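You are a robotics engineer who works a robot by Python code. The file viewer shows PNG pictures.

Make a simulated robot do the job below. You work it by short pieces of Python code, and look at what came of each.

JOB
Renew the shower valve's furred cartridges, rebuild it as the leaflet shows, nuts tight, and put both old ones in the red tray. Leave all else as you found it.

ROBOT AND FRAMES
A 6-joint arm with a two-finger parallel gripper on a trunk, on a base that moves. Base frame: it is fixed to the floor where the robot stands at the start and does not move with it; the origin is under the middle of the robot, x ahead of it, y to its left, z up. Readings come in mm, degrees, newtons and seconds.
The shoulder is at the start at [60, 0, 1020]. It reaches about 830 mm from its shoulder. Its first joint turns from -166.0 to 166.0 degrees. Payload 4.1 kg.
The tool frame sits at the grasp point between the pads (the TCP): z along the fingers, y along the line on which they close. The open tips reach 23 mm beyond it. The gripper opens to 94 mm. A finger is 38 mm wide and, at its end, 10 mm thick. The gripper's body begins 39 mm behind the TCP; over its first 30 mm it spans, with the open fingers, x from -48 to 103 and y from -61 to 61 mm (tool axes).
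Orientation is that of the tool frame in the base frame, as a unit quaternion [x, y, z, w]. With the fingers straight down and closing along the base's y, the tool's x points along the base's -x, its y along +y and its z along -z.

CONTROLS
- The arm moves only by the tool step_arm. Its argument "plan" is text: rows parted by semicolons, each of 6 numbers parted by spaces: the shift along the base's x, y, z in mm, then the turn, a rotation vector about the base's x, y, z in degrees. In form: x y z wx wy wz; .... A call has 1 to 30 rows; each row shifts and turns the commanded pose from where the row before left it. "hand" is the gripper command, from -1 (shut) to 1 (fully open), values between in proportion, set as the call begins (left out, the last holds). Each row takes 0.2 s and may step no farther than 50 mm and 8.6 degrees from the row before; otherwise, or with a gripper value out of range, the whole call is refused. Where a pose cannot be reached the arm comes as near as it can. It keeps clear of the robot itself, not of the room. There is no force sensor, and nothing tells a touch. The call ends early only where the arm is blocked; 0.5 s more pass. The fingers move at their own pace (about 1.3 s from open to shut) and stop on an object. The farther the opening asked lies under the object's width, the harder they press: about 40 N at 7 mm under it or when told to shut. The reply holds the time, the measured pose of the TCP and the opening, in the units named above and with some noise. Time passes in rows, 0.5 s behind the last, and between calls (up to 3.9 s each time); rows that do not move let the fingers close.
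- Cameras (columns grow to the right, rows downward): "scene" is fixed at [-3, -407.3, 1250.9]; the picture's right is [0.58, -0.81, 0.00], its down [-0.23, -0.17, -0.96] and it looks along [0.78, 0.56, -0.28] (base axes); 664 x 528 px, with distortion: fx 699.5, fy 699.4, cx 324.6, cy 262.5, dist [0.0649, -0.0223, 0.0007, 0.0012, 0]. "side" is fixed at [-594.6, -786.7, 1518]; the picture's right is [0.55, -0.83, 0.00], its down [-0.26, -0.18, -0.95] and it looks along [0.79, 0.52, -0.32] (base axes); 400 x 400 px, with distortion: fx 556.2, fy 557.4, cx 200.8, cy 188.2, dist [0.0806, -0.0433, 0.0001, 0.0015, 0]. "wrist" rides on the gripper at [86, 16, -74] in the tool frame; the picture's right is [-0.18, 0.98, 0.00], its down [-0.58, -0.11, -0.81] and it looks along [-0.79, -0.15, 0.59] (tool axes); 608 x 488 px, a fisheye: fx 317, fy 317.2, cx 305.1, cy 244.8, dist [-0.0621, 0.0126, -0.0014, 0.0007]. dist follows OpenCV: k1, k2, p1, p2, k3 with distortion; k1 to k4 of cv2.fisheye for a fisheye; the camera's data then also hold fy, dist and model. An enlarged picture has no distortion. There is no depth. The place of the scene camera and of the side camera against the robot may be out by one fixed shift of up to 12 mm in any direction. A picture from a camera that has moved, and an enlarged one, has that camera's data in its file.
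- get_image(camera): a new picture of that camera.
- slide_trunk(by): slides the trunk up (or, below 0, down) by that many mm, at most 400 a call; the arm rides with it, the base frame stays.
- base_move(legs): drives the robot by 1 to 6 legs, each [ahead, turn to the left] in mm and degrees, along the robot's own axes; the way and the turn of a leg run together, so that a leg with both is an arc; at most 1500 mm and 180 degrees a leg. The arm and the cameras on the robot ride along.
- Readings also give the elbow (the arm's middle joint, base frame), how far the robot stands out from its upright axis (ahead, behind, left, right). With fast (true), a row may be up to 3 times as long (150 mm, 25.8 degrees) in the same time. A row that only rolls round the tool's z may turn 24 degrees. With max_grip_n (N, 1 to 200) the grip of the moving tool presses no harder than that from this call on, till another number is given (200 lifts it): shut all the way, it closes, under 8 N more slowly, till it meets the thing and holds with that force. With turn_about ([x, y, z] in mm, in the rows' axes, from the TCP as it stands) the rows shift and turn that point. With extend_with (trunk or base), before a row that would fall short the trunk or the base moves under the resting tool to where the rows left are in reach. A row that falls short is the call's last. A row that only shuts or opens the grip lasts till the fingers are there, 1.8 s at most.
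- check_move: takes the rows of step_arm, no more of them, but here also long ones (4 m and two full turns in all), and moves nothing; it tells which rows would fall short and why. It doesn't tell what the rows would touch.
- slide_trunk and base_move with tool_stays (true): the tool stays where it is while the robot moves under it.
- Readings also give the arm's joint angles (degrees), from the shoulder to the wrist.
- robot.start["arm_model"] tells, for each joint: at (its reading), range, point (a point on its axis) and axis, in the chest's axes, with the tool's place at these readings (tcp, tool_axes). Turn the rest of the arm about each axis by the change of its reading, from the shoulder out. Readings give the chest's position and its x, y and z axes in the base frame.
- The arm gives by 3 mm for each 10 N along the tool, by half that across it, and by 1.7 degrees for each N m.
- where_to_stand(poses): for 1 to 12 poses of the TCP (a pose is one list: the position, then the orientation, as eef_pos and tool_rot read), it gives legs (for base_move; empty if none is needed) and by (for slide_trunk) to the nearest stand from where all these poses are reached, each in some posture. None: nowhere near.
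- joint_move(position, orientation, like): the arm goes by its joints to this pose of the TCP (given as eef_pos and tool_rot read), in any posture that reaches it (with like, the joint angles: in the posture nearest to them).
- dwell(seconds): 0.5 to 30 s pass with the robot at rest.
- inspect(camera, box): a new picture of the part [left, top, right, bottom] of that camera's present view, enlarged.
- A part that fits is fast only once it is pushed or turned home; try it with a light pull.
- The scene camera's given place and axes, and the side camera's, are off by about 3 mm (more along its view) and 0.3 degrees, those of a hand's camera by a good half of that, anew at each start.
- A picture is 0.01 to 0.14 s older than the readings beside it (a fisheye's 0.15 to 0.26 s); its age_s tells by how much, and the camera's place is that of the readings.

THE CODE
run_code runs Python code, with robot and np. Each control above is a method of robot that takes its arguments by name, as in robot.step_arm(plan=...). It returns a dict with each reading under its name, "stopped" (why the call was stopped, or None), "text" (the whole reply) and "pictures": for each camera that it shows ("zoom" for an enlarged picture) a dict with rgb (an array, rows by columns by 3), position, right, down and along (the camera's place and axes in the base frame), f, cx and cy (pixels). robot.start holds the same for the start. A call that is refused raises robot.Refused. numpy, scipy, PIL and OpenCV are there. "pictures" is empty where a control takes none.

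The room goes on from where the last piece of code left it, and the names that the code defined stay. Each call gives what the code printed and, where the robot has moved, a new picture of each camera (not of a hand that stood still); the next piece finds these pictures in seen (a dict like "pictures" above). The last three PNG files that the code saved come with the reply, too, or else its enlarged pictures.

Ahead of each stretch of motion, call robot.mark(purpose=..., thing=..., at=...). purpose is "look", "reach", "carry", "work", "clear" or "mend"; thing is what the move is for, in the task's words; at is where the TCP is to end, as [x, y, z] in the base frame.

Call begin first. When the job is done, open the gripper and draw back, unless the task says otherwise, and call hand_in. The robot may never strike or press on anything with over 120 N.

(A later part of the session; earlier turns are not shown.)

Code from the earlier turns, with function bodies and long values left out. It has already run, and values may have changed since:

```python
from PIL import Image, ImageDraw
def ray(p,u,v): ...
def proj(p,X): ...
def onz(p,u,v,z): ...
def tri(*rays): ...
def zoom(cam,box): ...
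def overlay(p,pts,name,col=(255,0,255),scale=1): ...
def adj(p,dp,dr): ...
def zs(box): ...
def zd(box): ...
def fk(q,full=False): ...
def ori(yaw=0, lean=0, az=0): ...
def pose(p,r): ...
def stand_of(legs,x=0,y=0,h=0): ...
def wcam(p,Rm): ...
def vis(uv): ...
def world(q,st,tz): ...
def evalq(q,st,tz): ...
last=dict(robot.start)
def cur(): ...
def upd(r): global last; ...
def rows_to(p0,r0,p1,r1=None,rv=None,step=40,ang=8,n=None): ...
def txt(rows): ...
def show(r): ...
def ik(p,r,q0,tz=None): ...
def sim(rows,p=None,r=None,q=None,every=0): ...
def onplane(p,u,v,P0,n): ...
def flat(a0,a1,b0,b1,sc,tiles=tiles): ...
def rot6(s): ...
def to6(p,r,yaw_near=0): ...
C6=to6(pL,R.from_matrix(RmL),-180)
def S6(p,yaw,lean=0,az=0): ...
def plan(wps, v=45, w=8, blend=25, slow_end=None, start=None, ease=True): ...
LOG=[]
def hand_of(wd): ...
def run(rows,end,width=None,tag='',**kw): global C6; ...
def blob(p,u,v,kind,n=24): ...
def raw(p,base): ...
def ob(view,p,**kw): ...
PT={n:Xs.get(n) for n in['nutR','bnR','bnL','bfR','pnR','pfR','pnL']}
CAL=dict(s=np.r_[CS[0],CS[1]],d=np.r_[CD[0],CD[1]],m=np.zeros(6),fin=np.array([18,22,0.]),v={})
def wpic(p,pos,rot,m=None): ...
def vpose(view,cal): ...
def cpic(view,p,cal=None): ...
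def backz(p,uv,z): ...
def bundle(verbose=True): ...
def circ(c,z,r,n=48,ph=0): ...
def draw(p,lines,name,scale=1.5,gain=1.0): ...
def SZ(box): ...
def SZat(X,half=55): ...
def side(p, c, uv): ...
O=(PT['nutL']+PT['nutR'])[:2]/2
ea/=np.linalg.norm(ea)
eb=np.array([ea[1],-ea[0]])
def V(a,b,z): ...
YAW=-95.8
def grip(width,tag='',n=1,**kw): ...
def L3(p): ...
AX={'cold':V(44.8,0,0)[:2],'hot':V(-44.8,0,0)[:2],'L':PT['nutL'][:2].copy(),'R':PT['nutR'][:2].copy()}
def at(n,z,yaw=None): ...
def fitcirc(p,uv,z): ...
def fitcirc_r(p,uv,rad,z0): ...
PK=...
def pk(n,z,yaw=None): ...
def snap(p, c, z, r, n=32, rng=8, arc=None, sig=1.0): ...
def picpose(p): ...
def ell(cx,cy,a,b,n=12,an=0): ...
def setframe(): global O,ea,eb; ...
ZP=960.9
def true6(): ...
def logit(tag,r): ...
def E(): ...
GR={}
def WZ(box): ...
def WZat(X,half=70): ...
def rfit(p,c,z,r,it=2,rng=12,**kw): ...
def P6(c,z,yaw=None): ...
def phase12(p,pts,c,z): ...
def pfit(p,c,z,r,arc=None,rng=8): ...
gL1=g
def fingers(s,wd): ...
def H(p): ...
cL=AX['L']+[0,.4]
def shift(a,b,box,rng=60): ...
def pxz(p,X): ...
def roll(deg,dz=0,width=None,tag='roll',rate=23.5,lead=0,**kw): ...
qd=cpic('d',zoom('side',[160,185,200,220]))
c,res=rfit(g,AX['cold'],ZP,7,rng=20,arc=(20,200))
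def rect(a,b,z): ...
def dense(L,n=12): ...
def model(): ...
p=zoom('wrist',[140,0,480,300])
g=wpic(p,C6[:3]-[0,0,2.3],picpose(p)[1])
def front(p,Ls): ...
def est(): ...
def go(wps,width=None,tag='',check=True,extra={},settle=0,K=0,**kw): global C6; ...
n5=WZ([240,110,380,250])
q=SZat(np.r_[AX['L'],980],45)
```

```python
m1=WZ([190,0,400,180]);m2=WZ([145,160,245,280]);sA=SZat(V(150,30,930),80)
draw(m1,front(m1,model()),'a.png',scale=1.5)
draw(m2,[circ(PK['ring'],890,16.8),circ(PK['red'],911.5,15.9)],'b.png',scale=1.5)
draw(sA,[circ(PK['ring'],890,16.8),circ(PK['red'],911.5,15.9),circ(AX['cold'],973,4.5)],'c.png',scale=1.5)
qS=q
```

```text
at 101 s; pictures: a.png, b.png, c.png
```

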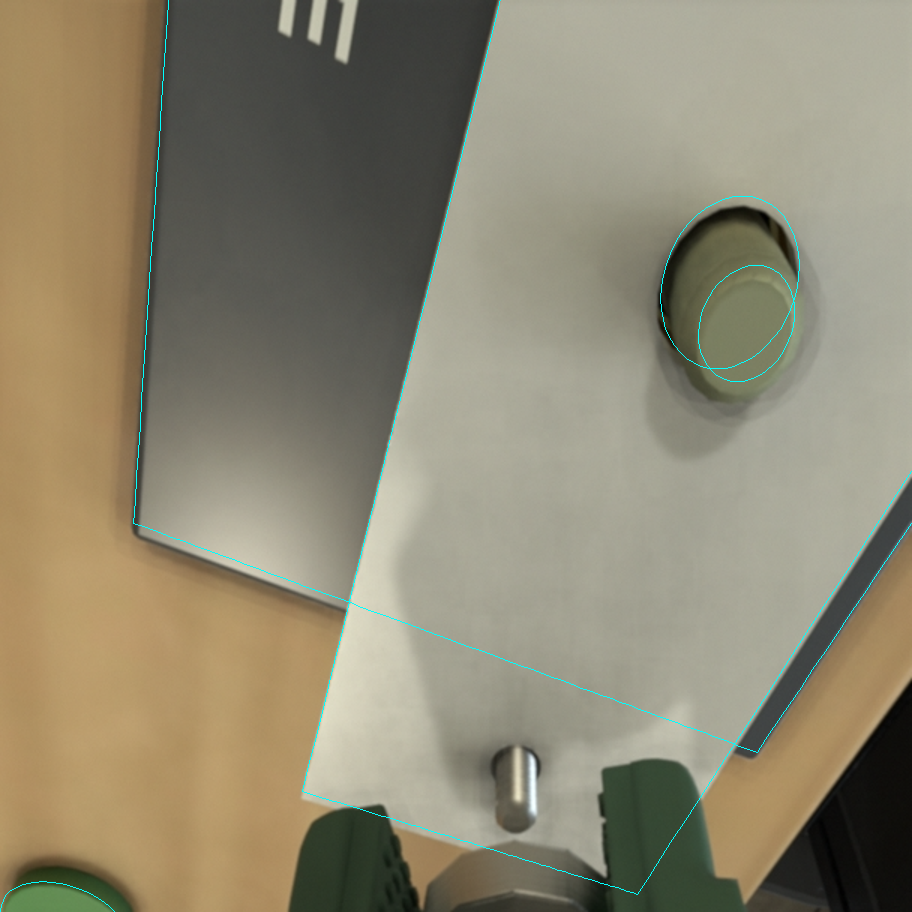

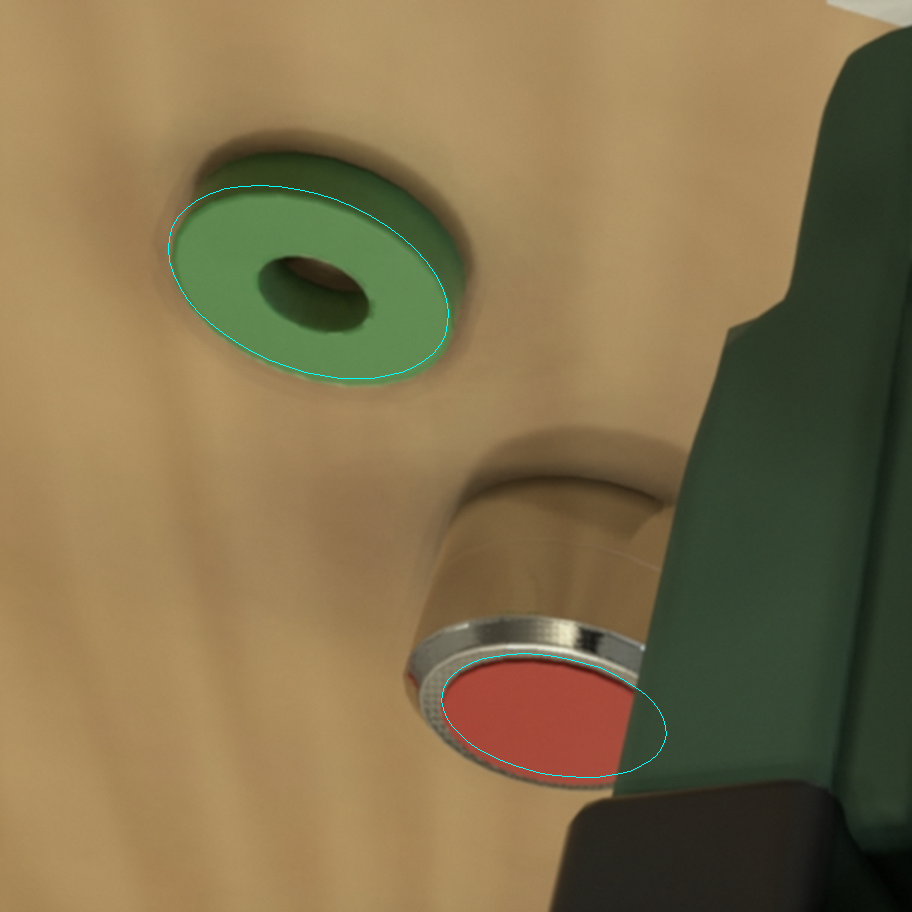

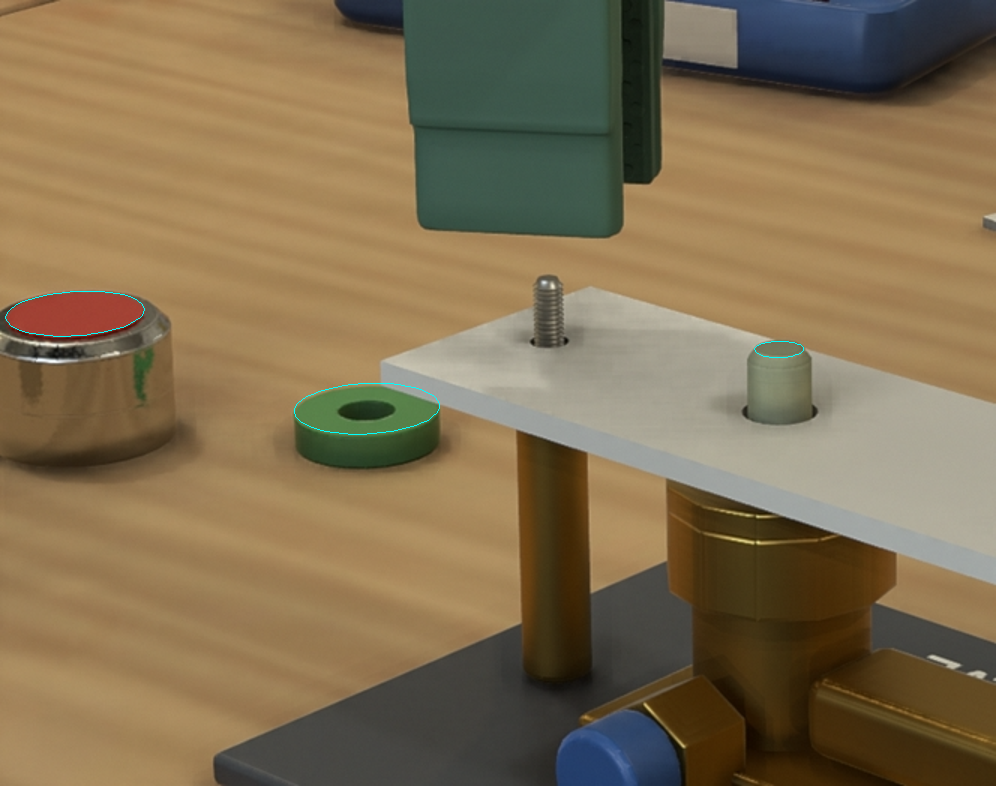

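```python
CAL['m']=CAL['m']+[1.05,0,0,0,0,0];ZT=882.0
x_,rs=pfit(H(n5),(0,0),-9.7,12.7,rng=10);print('nut in hand',x_,rs)
PK.update({'tL':V(238,-55,0)[:2],'tR':V(238,8,0)[:2],'capC':V(182,-50,0)[:2],'capH':V(180,40,0)[:2]})
robot.mark(purpose='carry',thing='left thumb nut',at=L3(pk('tL',905.4)))
wps=[P6(cL,1030,100),pk('tL',1020,-60),pk('tL',960,YAW),pk('tL',905.4)]
try: go(wps,tag='park',blend=[10,40,15],slow_end=5,w=17)
except robot.Refused as ex:
    print(ex);go(wps,tag='park',blend=[10,40,15],slow_end=5,w=8.4)
a1=SZat(np.r_[PK['tL'],900],40)
robot.mark(purpose='clear',thing='left thumb nut',at=L3(pk('tL',960)))
grip(38,'open');a2=SZat(np.r_[PK['tL'],900],40);GR['tLP']=WZ([240,110,380,250])
x_,rs=pfit(GR['tLP'],PK['tL'],895.6,12.7,rng=10);print('parked',x_,rs,x_[:2]-PK['tL'])
Image.fromarray(np.hstack([a1['rgb'],a2['rgb']])).save('b.png')
```

```text
nut in hand [ 0.42 -0.09  7.17 12.58] 0.04655759200998588
row 1 steps farther than a row can; nothing moved
park t107.3 cmd [576.61 235.06 905.4  -95.8 ] pic-cmd [ 1.08  0.52  0.65 -0.09 -0.09  0.05] read-cmd [-3.81  0.74 -2.   -0.04] w 24.2 J7 60.8
open t108.3 cmd [576.61 235.06 905.4  -95.8 ] pic-cmd [ 0.21  0.4  -1.51 -0.18 -0.06  0.01] read-cmd [-2.91  1.24 -2.3  -0.04] w 37.6 J7 60.8
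parked [576.15 233.9    5.36  12.69] 0.13929709710804694 [-0.46 -1.16]
at 108 s; pictures: scene, wrist, side, b.png
```

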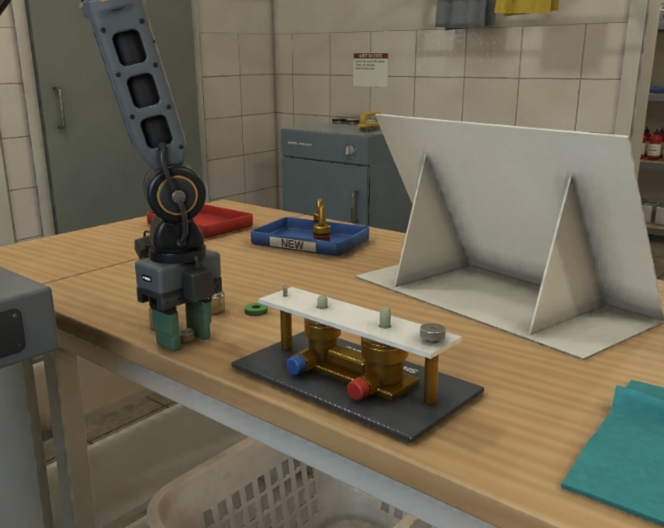

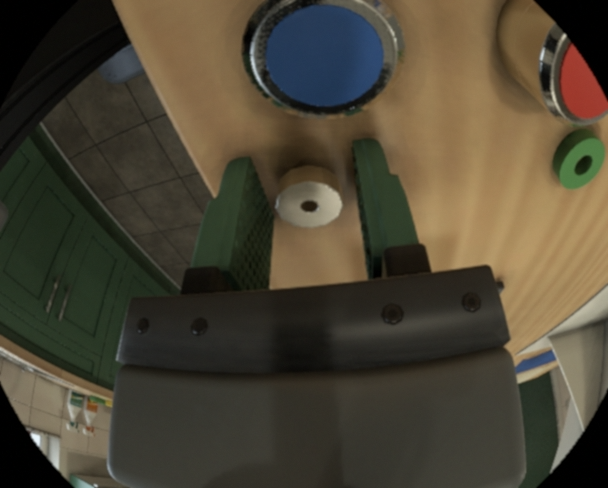

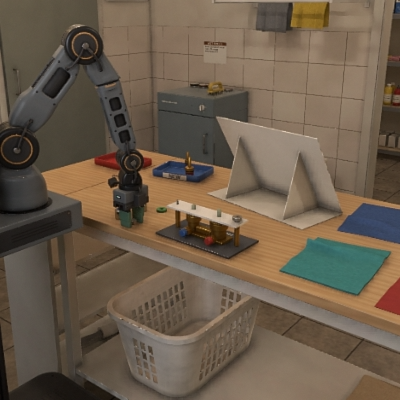

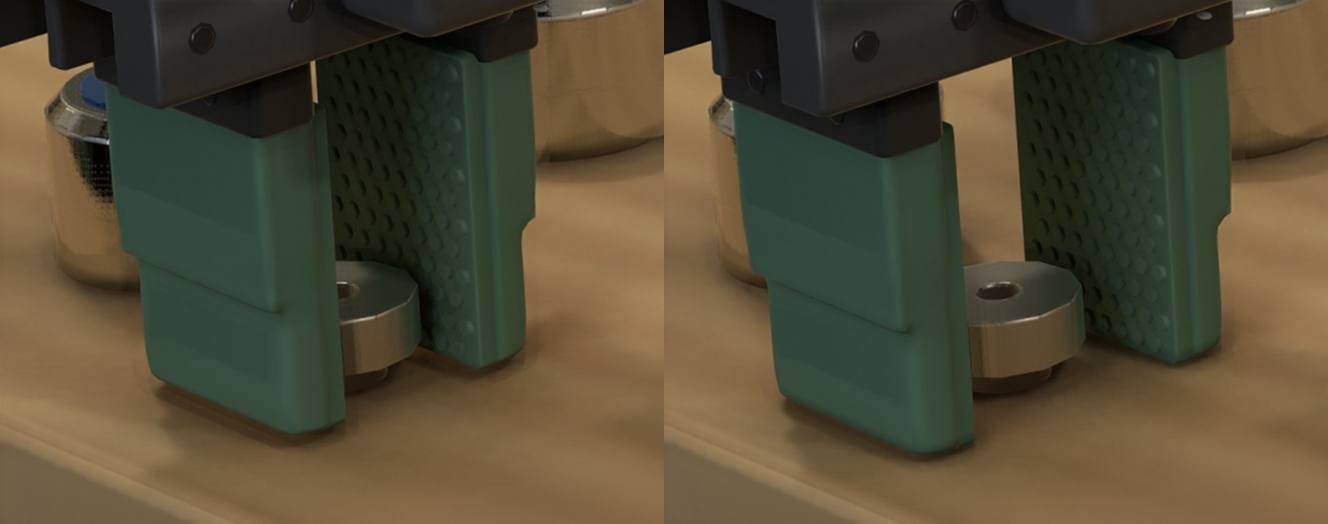

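```python
PH={'tL':5.4}
robot.mark(purpose='reach',thing='right thumb nut',at=L3(at('R',986.5)))
go([pk('tL',950),pk('tL',1035,-120),at('R',1040,-225),at('R',1008,-231)],tag='pre R',blend=[10,60,15],w=8.4,settle=1)
g=WZat(np.r_[AX['R'],975],55);xr,rs=pfit(g,AX['R'],974.5,12.8,rng=20);xr,rs=pfit(g,xr,974.5,12.7,rng=8);print(xr,rs,xr[:2]-AX['R'])
draw(g,[circ(xr,974.5,xr[3]/np.cos(np.pi/12),12,xr[2]+15)],'a.png')
q=SZat(np.r_[AX['R'],985],50);draw(q,fingers(C6,last['grip_width'])+[circ(AX['R'],974.9,12.7)],'b.png')
```

```text
pre R t112.9 cmd [ 596.02 -111.44 1008.   -231.  ] pic-cmd [ 0.45  0.57  0.39 -0.37 -0.03  0.19] read-cmd [-1.62  0.14 -1.2  -0.18] w 37.6 J7 168.4
[ 594.95 -110.07    9.16   12.5 ] 0.05635461258923247 [-1.07  1.37]
at 113 s; pictures: scene, wrist, side, a.png, b.png
```

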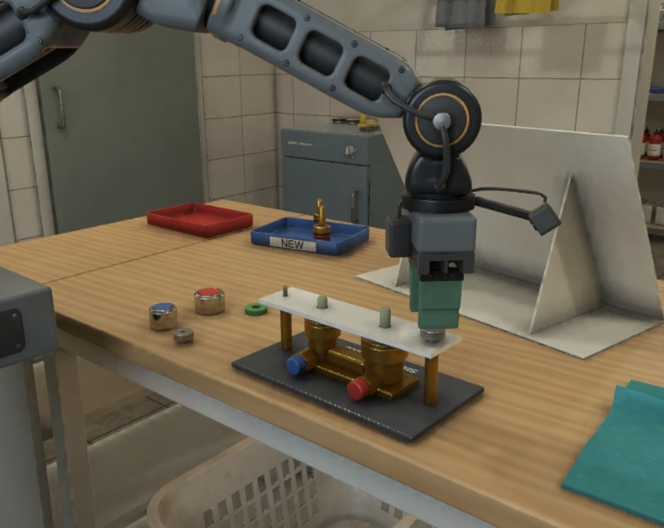

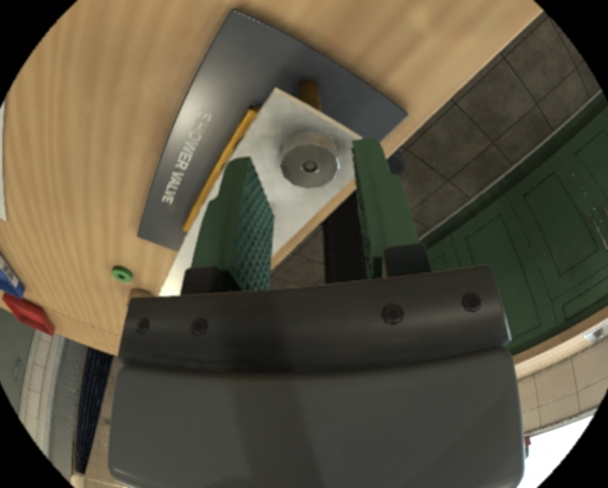

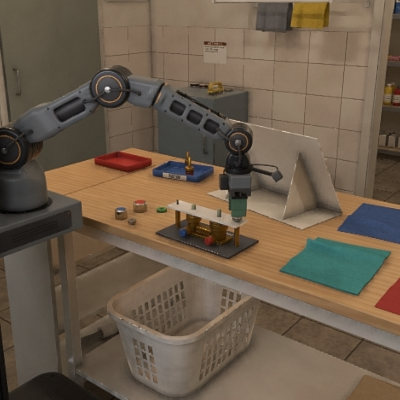

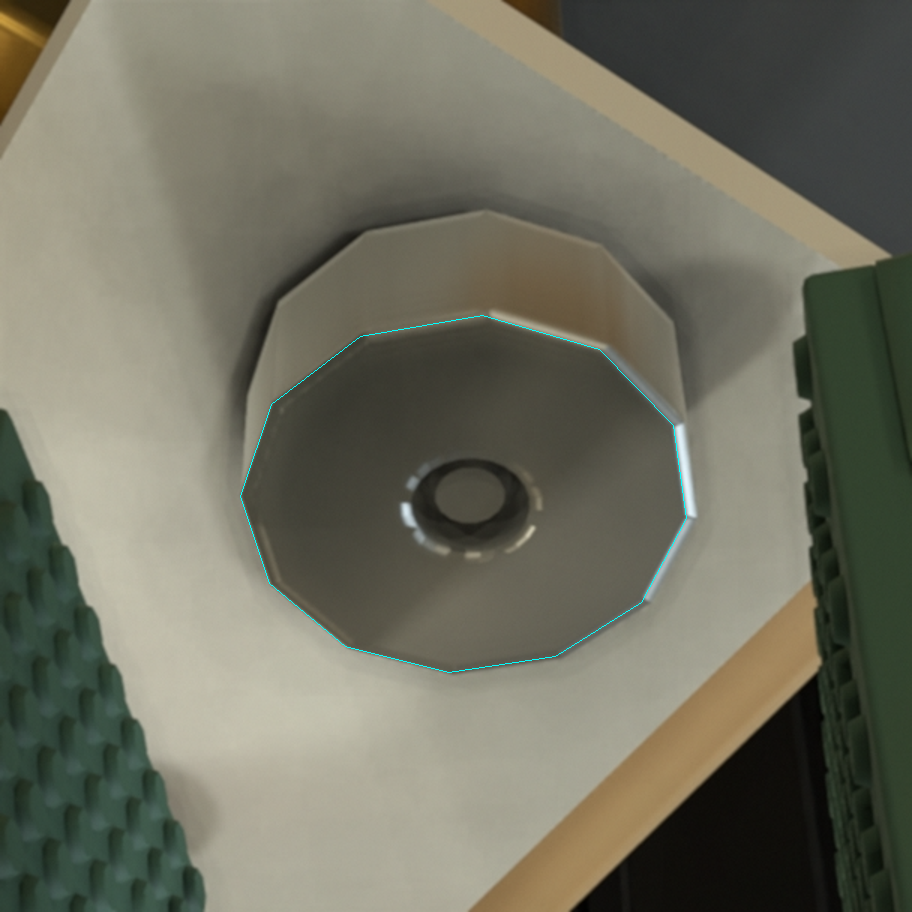

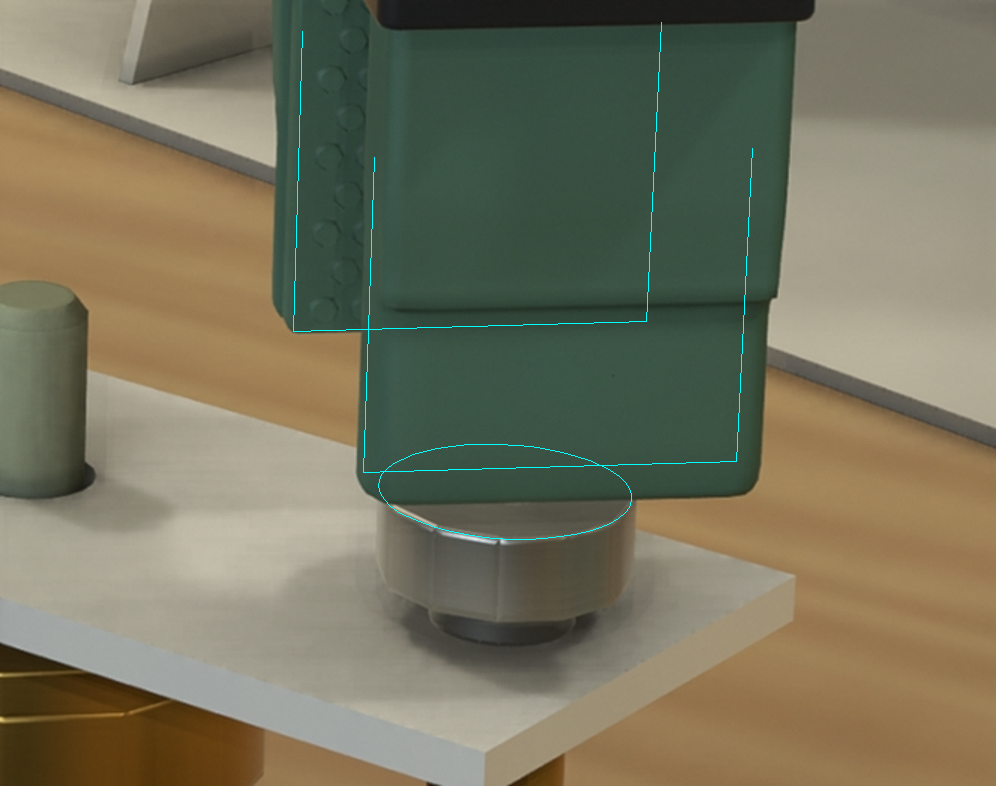

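```python
m3=WZ([180,0,420,240]);draw(m3,front(m3,model()+[circ(AX['R'],974.5,12.9)]+fingers(C6,last['grip_width'])),'a.png',scale=1.8)
qd=cpic('d',zoom('side',[215,195,265,240]));draw(qd,fingers(C6,last['grip_width'])+[circ(AX['R'],974.9,12.7)],'b.png',scale=2,gain=1.3)
print(CAL['m'],g['f'],g['cx'],g['cy'],m3['f'],m3['cx'],m3['cy'])
```

```text
[ 0.32 -1.06 -0.98  0.02  0.25  0.22] 1571.4 287.7 730.7 543.0 319.0 616.0
at 113 s; pictures: a.png, b.png
```

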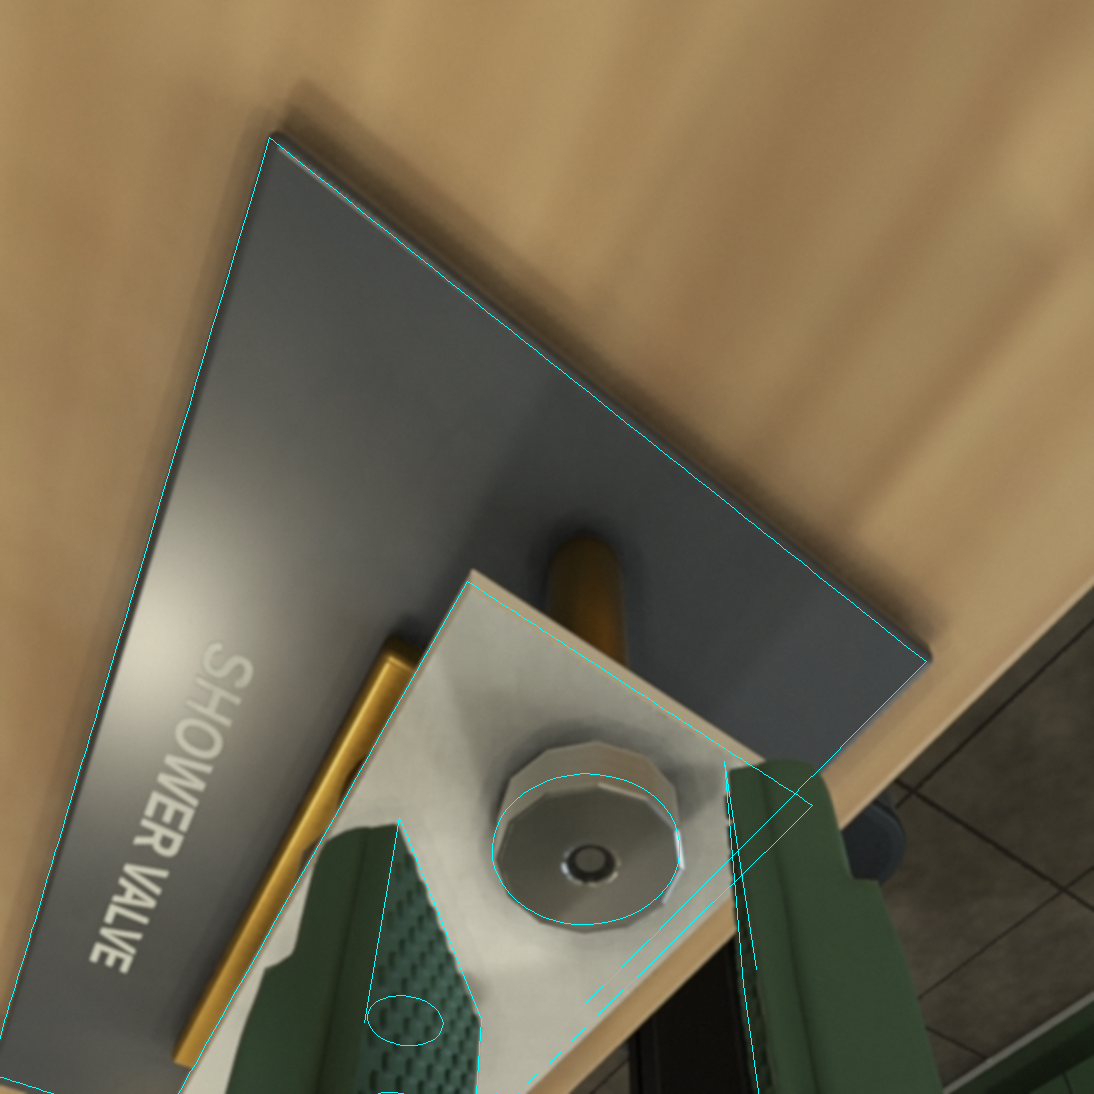

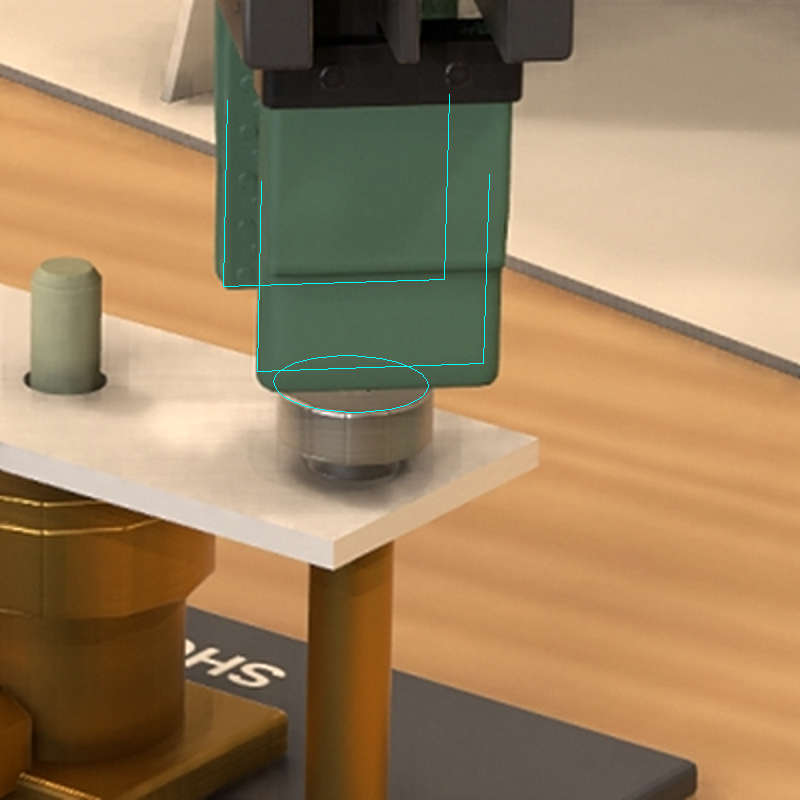

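```python
cR=AX['R']+0.35*np.array([-1.07,1.37])
robot.mark(purpose='reach',thing='right thumb nut',at=L3(P6(cR,986.3)))
go([P6(cR,986.5,-231)],tag='down')
robot.mark(purpose='work',thing='right thumb nut',at=L3(P6(cR,990)))
pics=[]
for k in range(4):
    if k: roll(-330,0,width=34,lead=1,tag='back')
    z0=est()[2]
    roll(330,0.92 if k<3 else 4.0,width=0,lead=1,tag='stroke %d'%k);print('  rise',est()[2]-z0)
    pics.append(WZ([260,150,360,250])['rgb'][100:500,100:500])
Image.fromarray(np.hstack(pics)).save('a.png')
q=SZat(np.r_[AX['R'],975],45);draw(q,fingers(C6,last['grip_width']),'b.png')
```

```text
down t113.9 cmd [ 595.64 -110.96  986.5  -231.  ] pic-cmd [-0.83  0.24 -1.06 -0.2   0.03  0.28] read-cmd [-3.84  0.96 -2.2  -0.18] w 37.6 J7 168.2
stroke 0 t118.1 cmd [ 595.64 -110.96  987.42   99.  ] pic-cmd [-0.03  0.65 -0.93 -0.05  0.12 -0.22] read-cmd [-1.54  1.56 -1.92  0.24] w 24.7 J7 -162.4
  rise 1.1261666270128217
back t122.1 cmd [ 595.64 -110.96  987.42 -231.  ] pic-cmd [-0.08 -0.52 -0.55 -0.46 -0.09  0.13] read-cmd [-2.04  1.16 -1.52 -0.44] w 33.4 J7 168.3
stroke 1 t126.3 cmd [ 595.64 -110.96  988.34   99.  ] pic-cmd [ 1.04  0.41  0.6   0.05  0.08 -0.23] read-cmd [-1.64 -0.34 -0.94  0.08] w 23.2 J7 -162.4
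  rise 1.7828931149304026
back t130.5 cmd [ 595.64 -110.96  988.34 -231.  ] pic-cmd [-1.78 -0.89  0.26 -0.48 -0.   -0.  ] read-cmd [-2.44  0.06  0.06 -0.44] w 34.1 J7 168.3
stroke 2 t134.9 cmd [ 595.64 -110.96  989.26   99.  ] pic-cmd [ 0.57 -2.3  -1.14 -0.03  0.07 -0.18] read-cmd [-0.54 -0.84 -2.16  0.17] w 22.9 J7 -162.3
  rise -0.8874395403361177
back t138.8 cmd [ 595.64 -110.96  989.26 -231.  ] pic-cmd [-0.76 -0.01 -0.34 -0.36  0.21 -0.22] read-cmd [-3.14  1.76  0.04 -0.29] w 34.2 J7 167.9
stroke 3 t143.0 cmd [ 595.64 -110.96  993.26   99.  ] pic-cmd [-0.14 -0.22  0.92 -0.35  0.3  -0.17] read-cmd [-0.94  0.46  0.24 -0.24] w 24.7 J7 -162.2
  rise 4.727842925568666
at 143 s; pictures: scene, wrist, side, a.png, b.png
```

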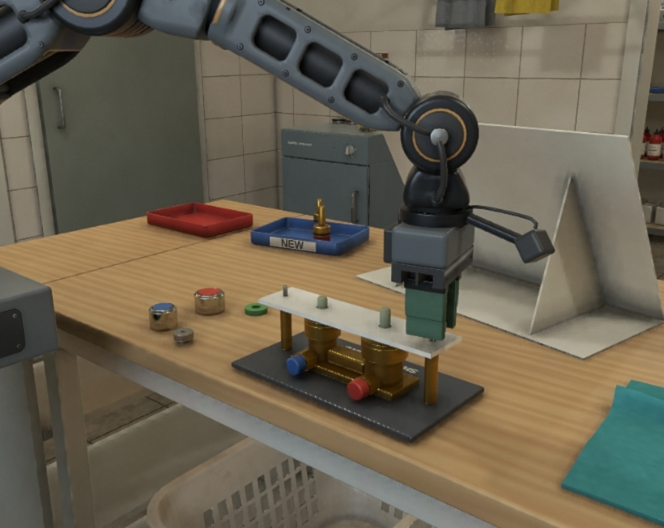

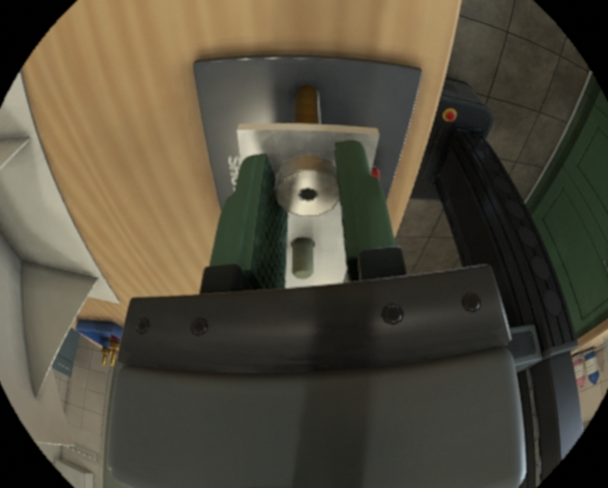

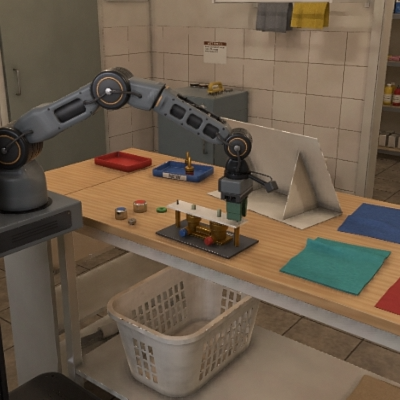

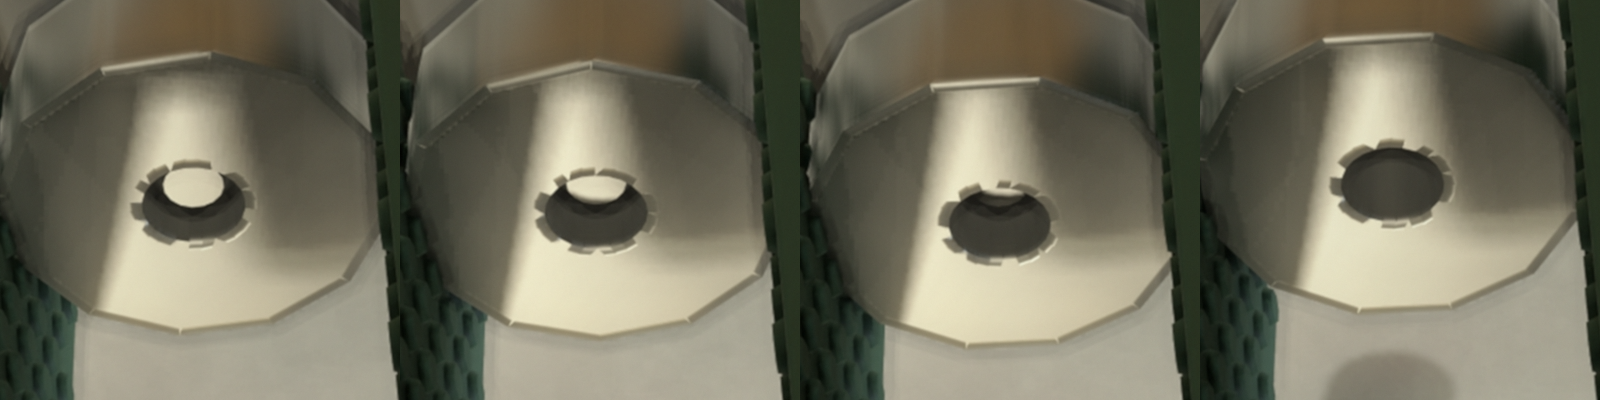

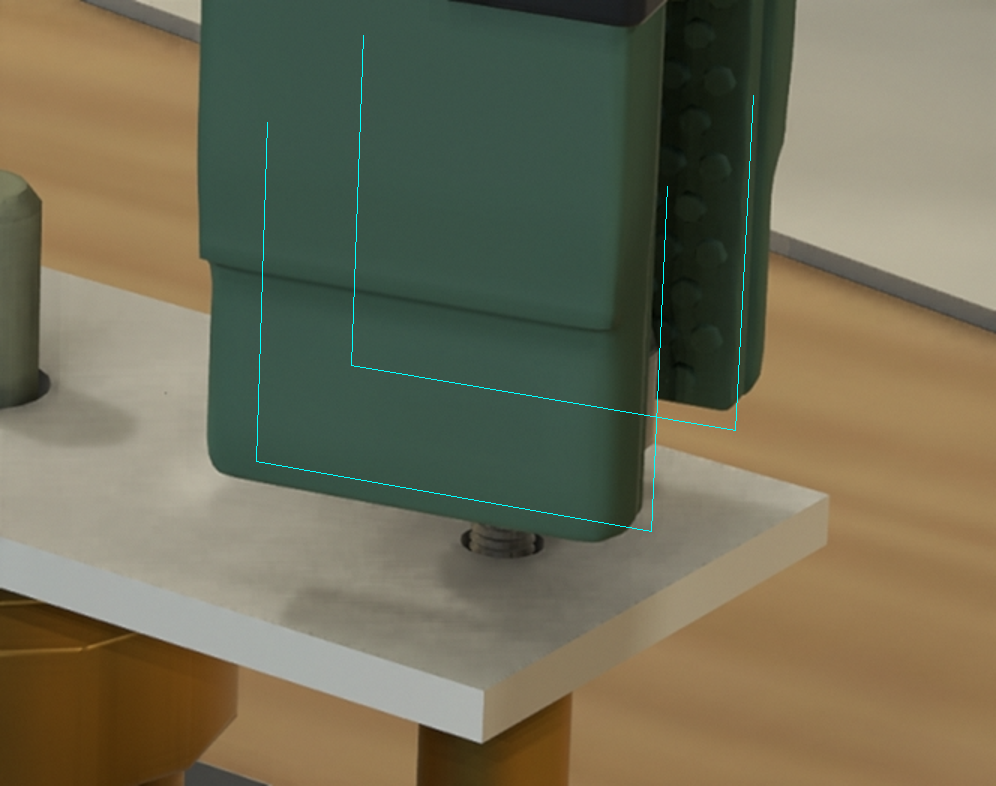

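```python
C6[2]+=2.0
go([P6(cR,1016,99)],v=6,tag='lift',settle=1,K=.3)
n6=WZ([240,110,380,250]);q=SZat(np.r_[AX['R'],985],45)
for z in(-11,-12,-13): print(z,pfit(H(n6),(0,0),z,12.7,rng=10))
draw(q,fingers(C6,last['grip_width'])+[circ(AX['R'],ZP,3.5),circ(AX['R'],973.5,2)],'a.png',gain=1.3)
draw(n6,[circ(AX['R'],ZP,3.5),circ(AX['R'],973.5,2),circ(AX['R'],973,3),circ(C6,C6[2]-13,12.7)],'b.png')
```

```text
lift t144.1 cmd [ 595.64 -110.96 1016.     99.  ] pic-cmd [-0.67 -0.43 -0.74 -0.27 -0.02  0.23] read-cmd [-1.94  0.26 -1.3  -0.24] w 24.7 J7 -161.9
-11 (array([-1.15, -0.04, 16.7 , 12.45]), np.float64(0.4014028544121331))
-12 (array([-1.25,  0.15, 17.89, 12.38]), np.float64(0.30368523815037385))
-13 (array([-0.81, -0.33, 24.12, 12.2 ]), np.float64(0.1735024259991098))
at 144 s; pictures: scene, wrist, side, a.png, b.png
```

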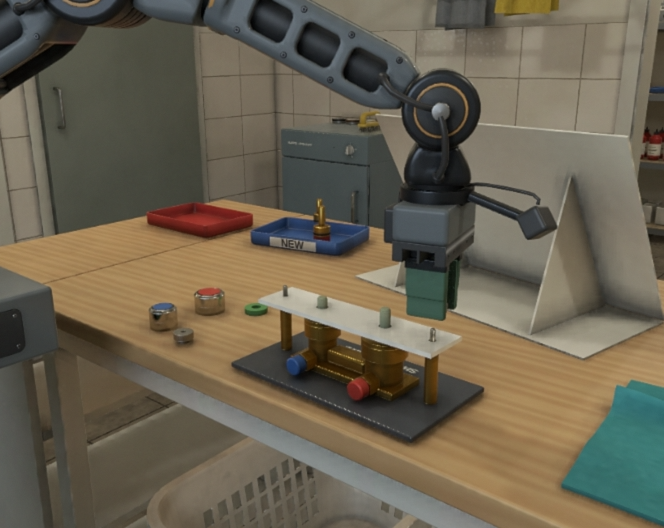

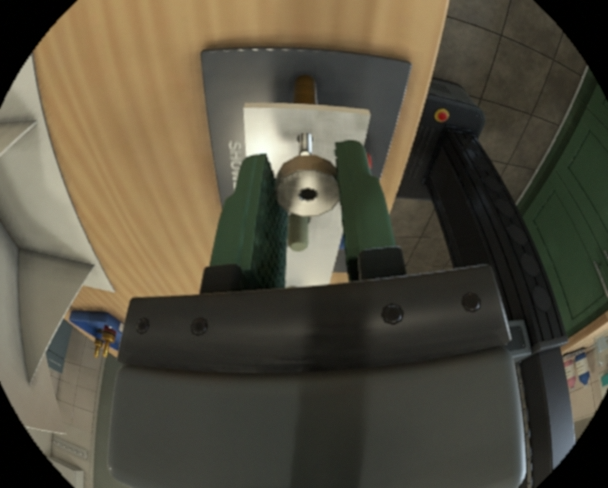

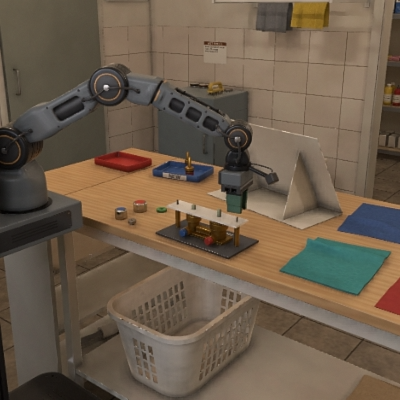

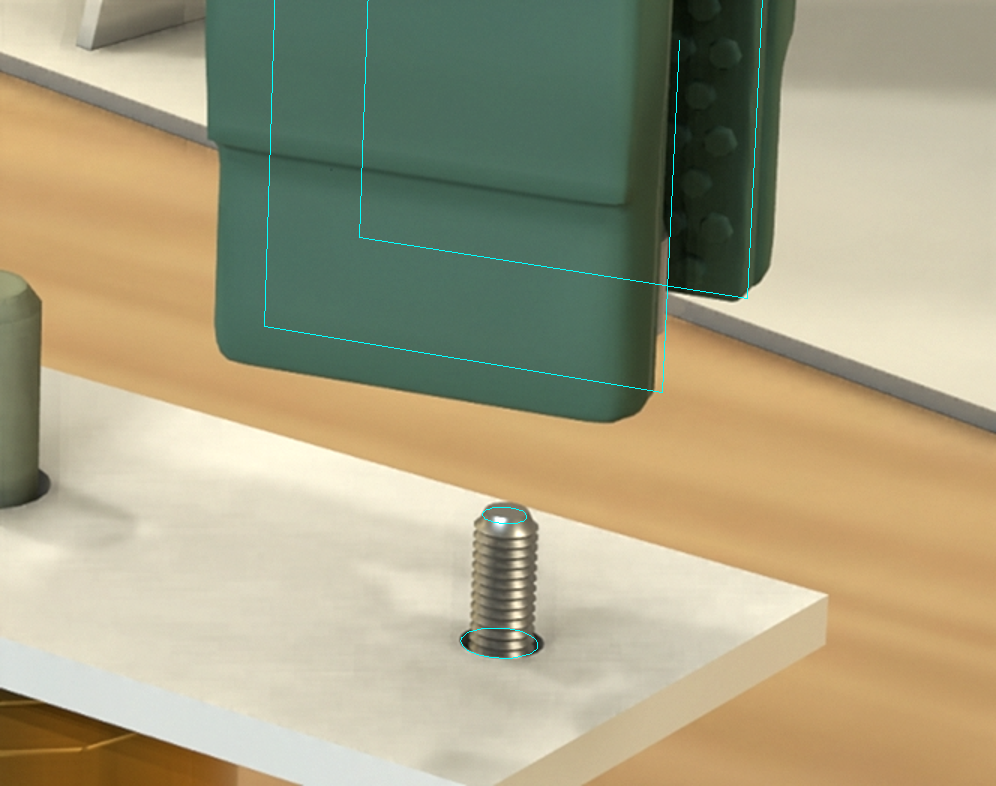

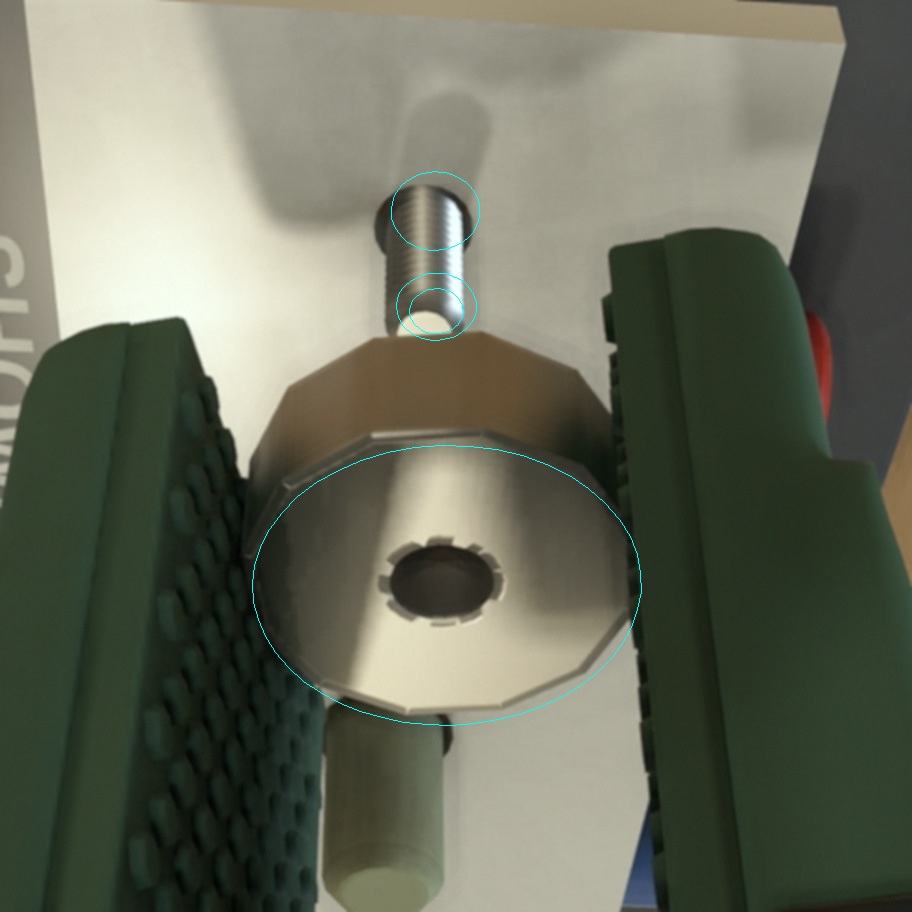

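```python
robot.mark(purpose='carry',thing='right thumb nut',at=L3(pk('tR',908.6)))
go([P6(cR,1035,85),pk('tR',1030,-70),pk('tR',960,YAW),pk('tR',908.6)],tag='park',blend=[10,40,15],slow_end=5,w=8.4)
a1=SZat(np.r_[PK['tR'],900],40)
robot.mark(purpose='clear',thing='right thumb nut',at=L3(pk('tR',960)))
grip(38,'open');a2=SZat(np.r_[PK['tR'],900],40);GR['tRP']=WZ([240,110,380,250])
Image.fromarray(np.hstack([a1['rgb'],a2['rgb']])).save('a.png')
robot.mark(purpose='reach',thing='plate',at=L3(V(0,0,979)))
go([pk('tR',945)],tag='up',ease=True) if False else None
rows,Q=plan([pk('tR',1020),P6(O,1035),P6(O,1005)],blend=[60,15])
# keep the fingers narrow until they are above the parked parts, open on the way over
run(rows[:3],Q[3],tag='up');run(rows[3:]+[np.zeros(6)],Q[-1],width=74,tag='pre plate');C6[:3]+=.3*(est()-C6)[:3]
m3=WZ([180,0,420,240]);draw(m3,front(m3,model()+fingers(C6,last['grip_width'])),'b.png',scale=1.6)
q=SZat(V(0,0,975),65);draw(q,fingers(C6,last['grip_width'])+[dense(rect(121.8,29,ZP)),dense(rect(121.8,29,ZP-5))],'c.png')
```

```text
park t150.1 cmd [639.27 228.57 908.6  -95.8 ] pic-cmd [-0.25  0.06  0.66 -0.09  0.03  0.02] read-cmd [-0.97  0.13 -0.5  -0.04] w 24.7 J7 65.3
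open t150.9 cmd [639.27 228.57 908.6  -95.8 ] pic-cmd [ 0.15  1.04 -3.98 -0.13  0.    0.06] read-cmd [-0.77  1.03 -2.8  -0.04] w 38.4 J7 65.2
up t152.0 cmd [639.09 227.2  979.27 -95.8 ] pic-cmd [ 0.56  1.22 -2.63 -0.14  0.   -0.12] read-cmd [-0.69  0.4  -3.57 -0.04] w 38.4 J7 65.0
pre plate t153.9 cmd [ 606.8    -7.34 1005.    -95.8 ] pic-cmd [-1.71  0.64 -2.75 -0.05  0.02 -0.06] read-cmd [-2.7   0.84 -3.   -0.04] w 73.5 J7 39.0
at 154 s; pictures: scene, wrist, side, a.png, b.png, c.png
```

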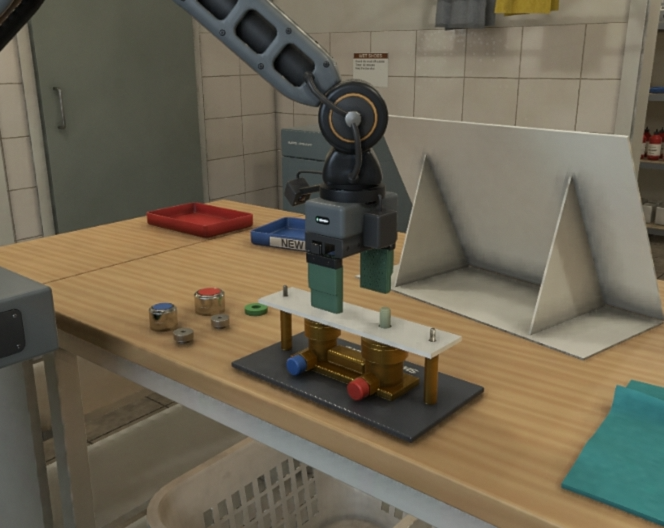

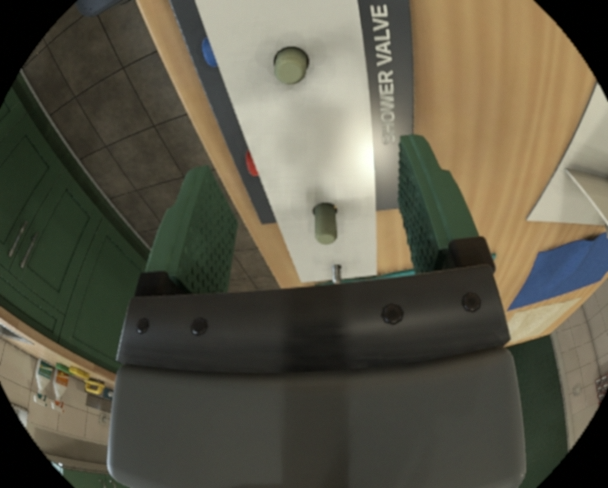

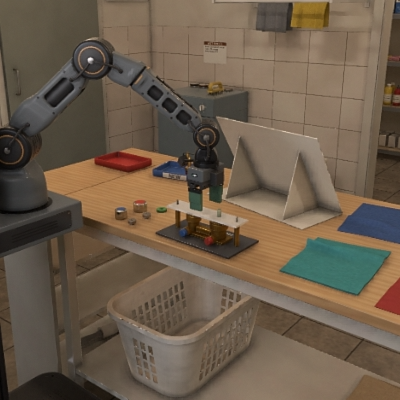

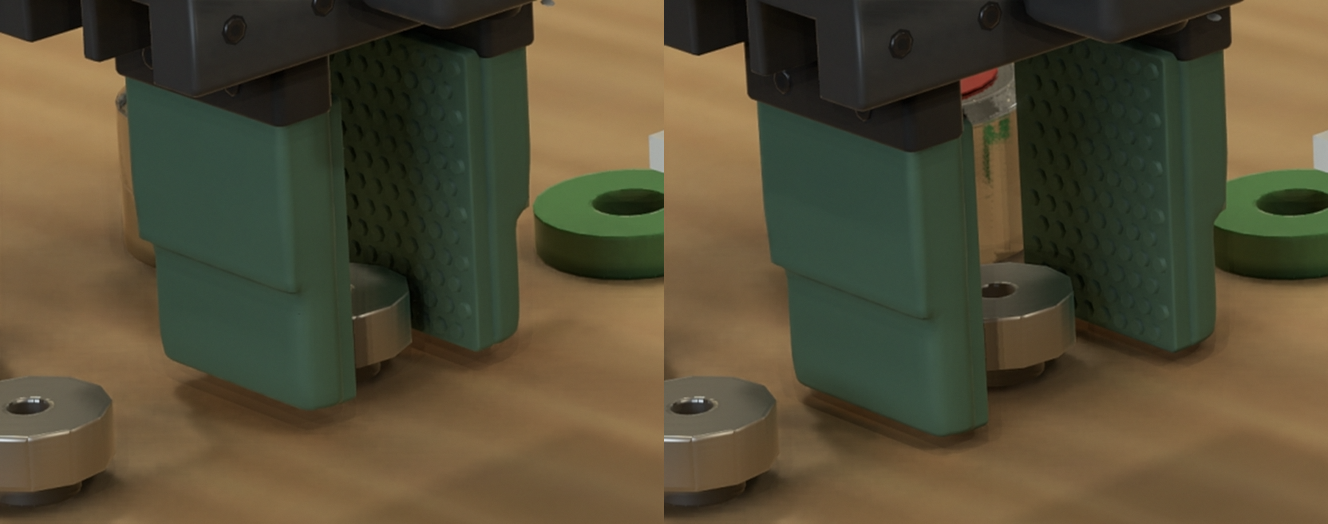

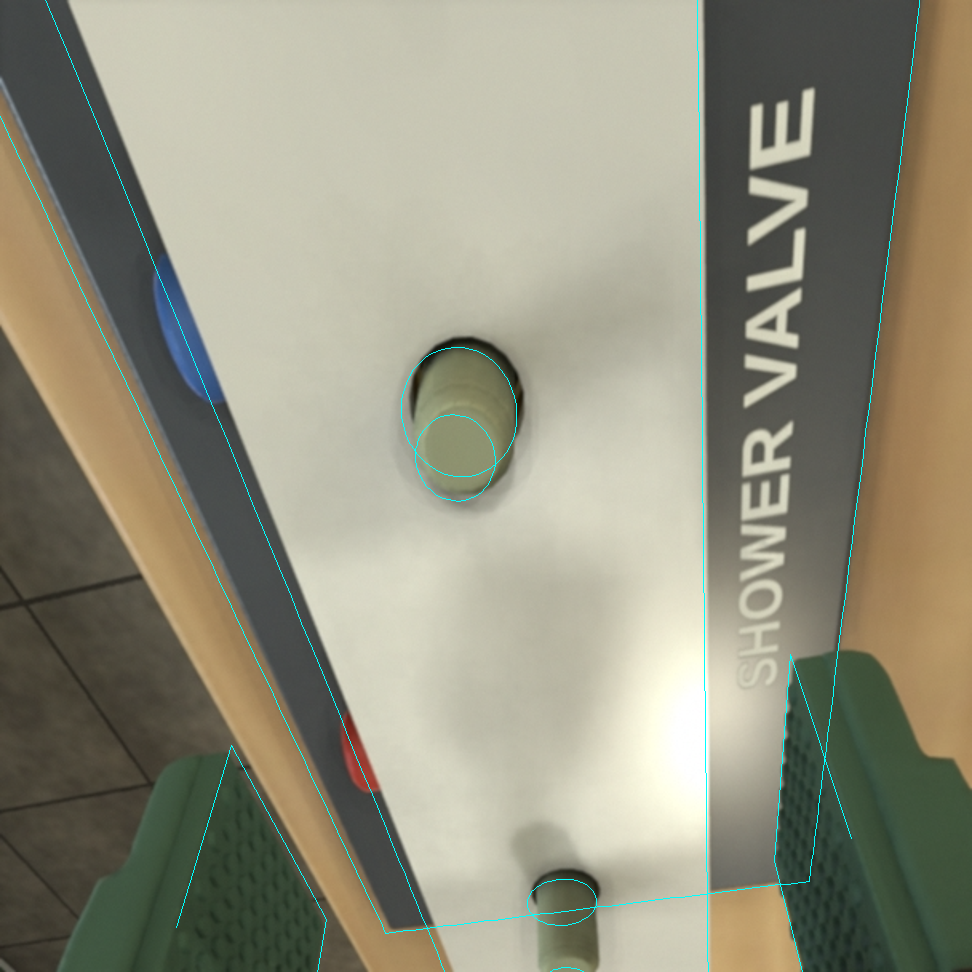

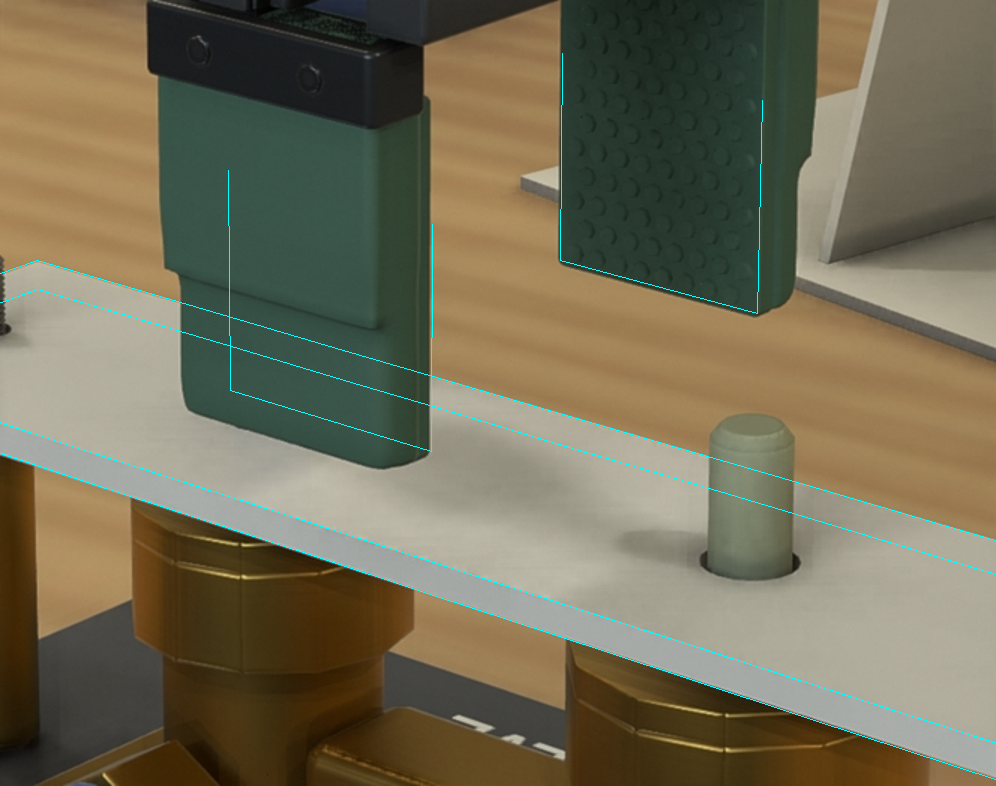

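```python
cP=O+[0.9,0.8]
go([P6(cP,978.7)],tag='down',slow_end=6)
grip(0,'shut');GR['plate']=WZ([180,0,420,280]);qa=SZat(V(0,0,965),50)
robot.mark(purpose='work',thing='plate',at=L3(P6(cP,1018)))
go([P6(cP,1018)],v=5,tag='lift',settle=1,K=.3)
g2=WZ([180,0,420,280]);q=SZ([245,230,475,400])
Image.fromarray(np.hstack([GR['plate']['rgb'],g2['rgb']])).save('a.png');Image.fromarray(np.hstack([qa['rgb'],q['rgb']])).save('b.png')
GR['plateUp']=g2
```

```text
down t154.9 cmd [607.7   -6.54 978.7  -95.8 ] pic-cmd [-0.72  0.04 -2.48 -0.08  0.01  0.08] read-cmd [-3.1  -0.06 -3.2  -0.04] w 73.5 J7 39.3
shut t156.2 cmd [607.7   -6.54 978.7  -95.8 ] pic-cmd [-0.8  -0.06 -2.09 -0.08  0.01  0.06] read-cmd [-3.2  -0.16 -2.8  -0.04] w 56.9 J7 39.2
lift t158.2 cmd [ 607.7    -6.54 1018.    -95.8 ] pic-cmd [-0.45  0.58 -0.61 -0.02 -0.01 -0.07] read-cmd [-1.3   0.84 -2.   -0.04] w 56.9 J7 39.3
at 158 s; pictures: scene, wrist, side, a.png, b.png
```

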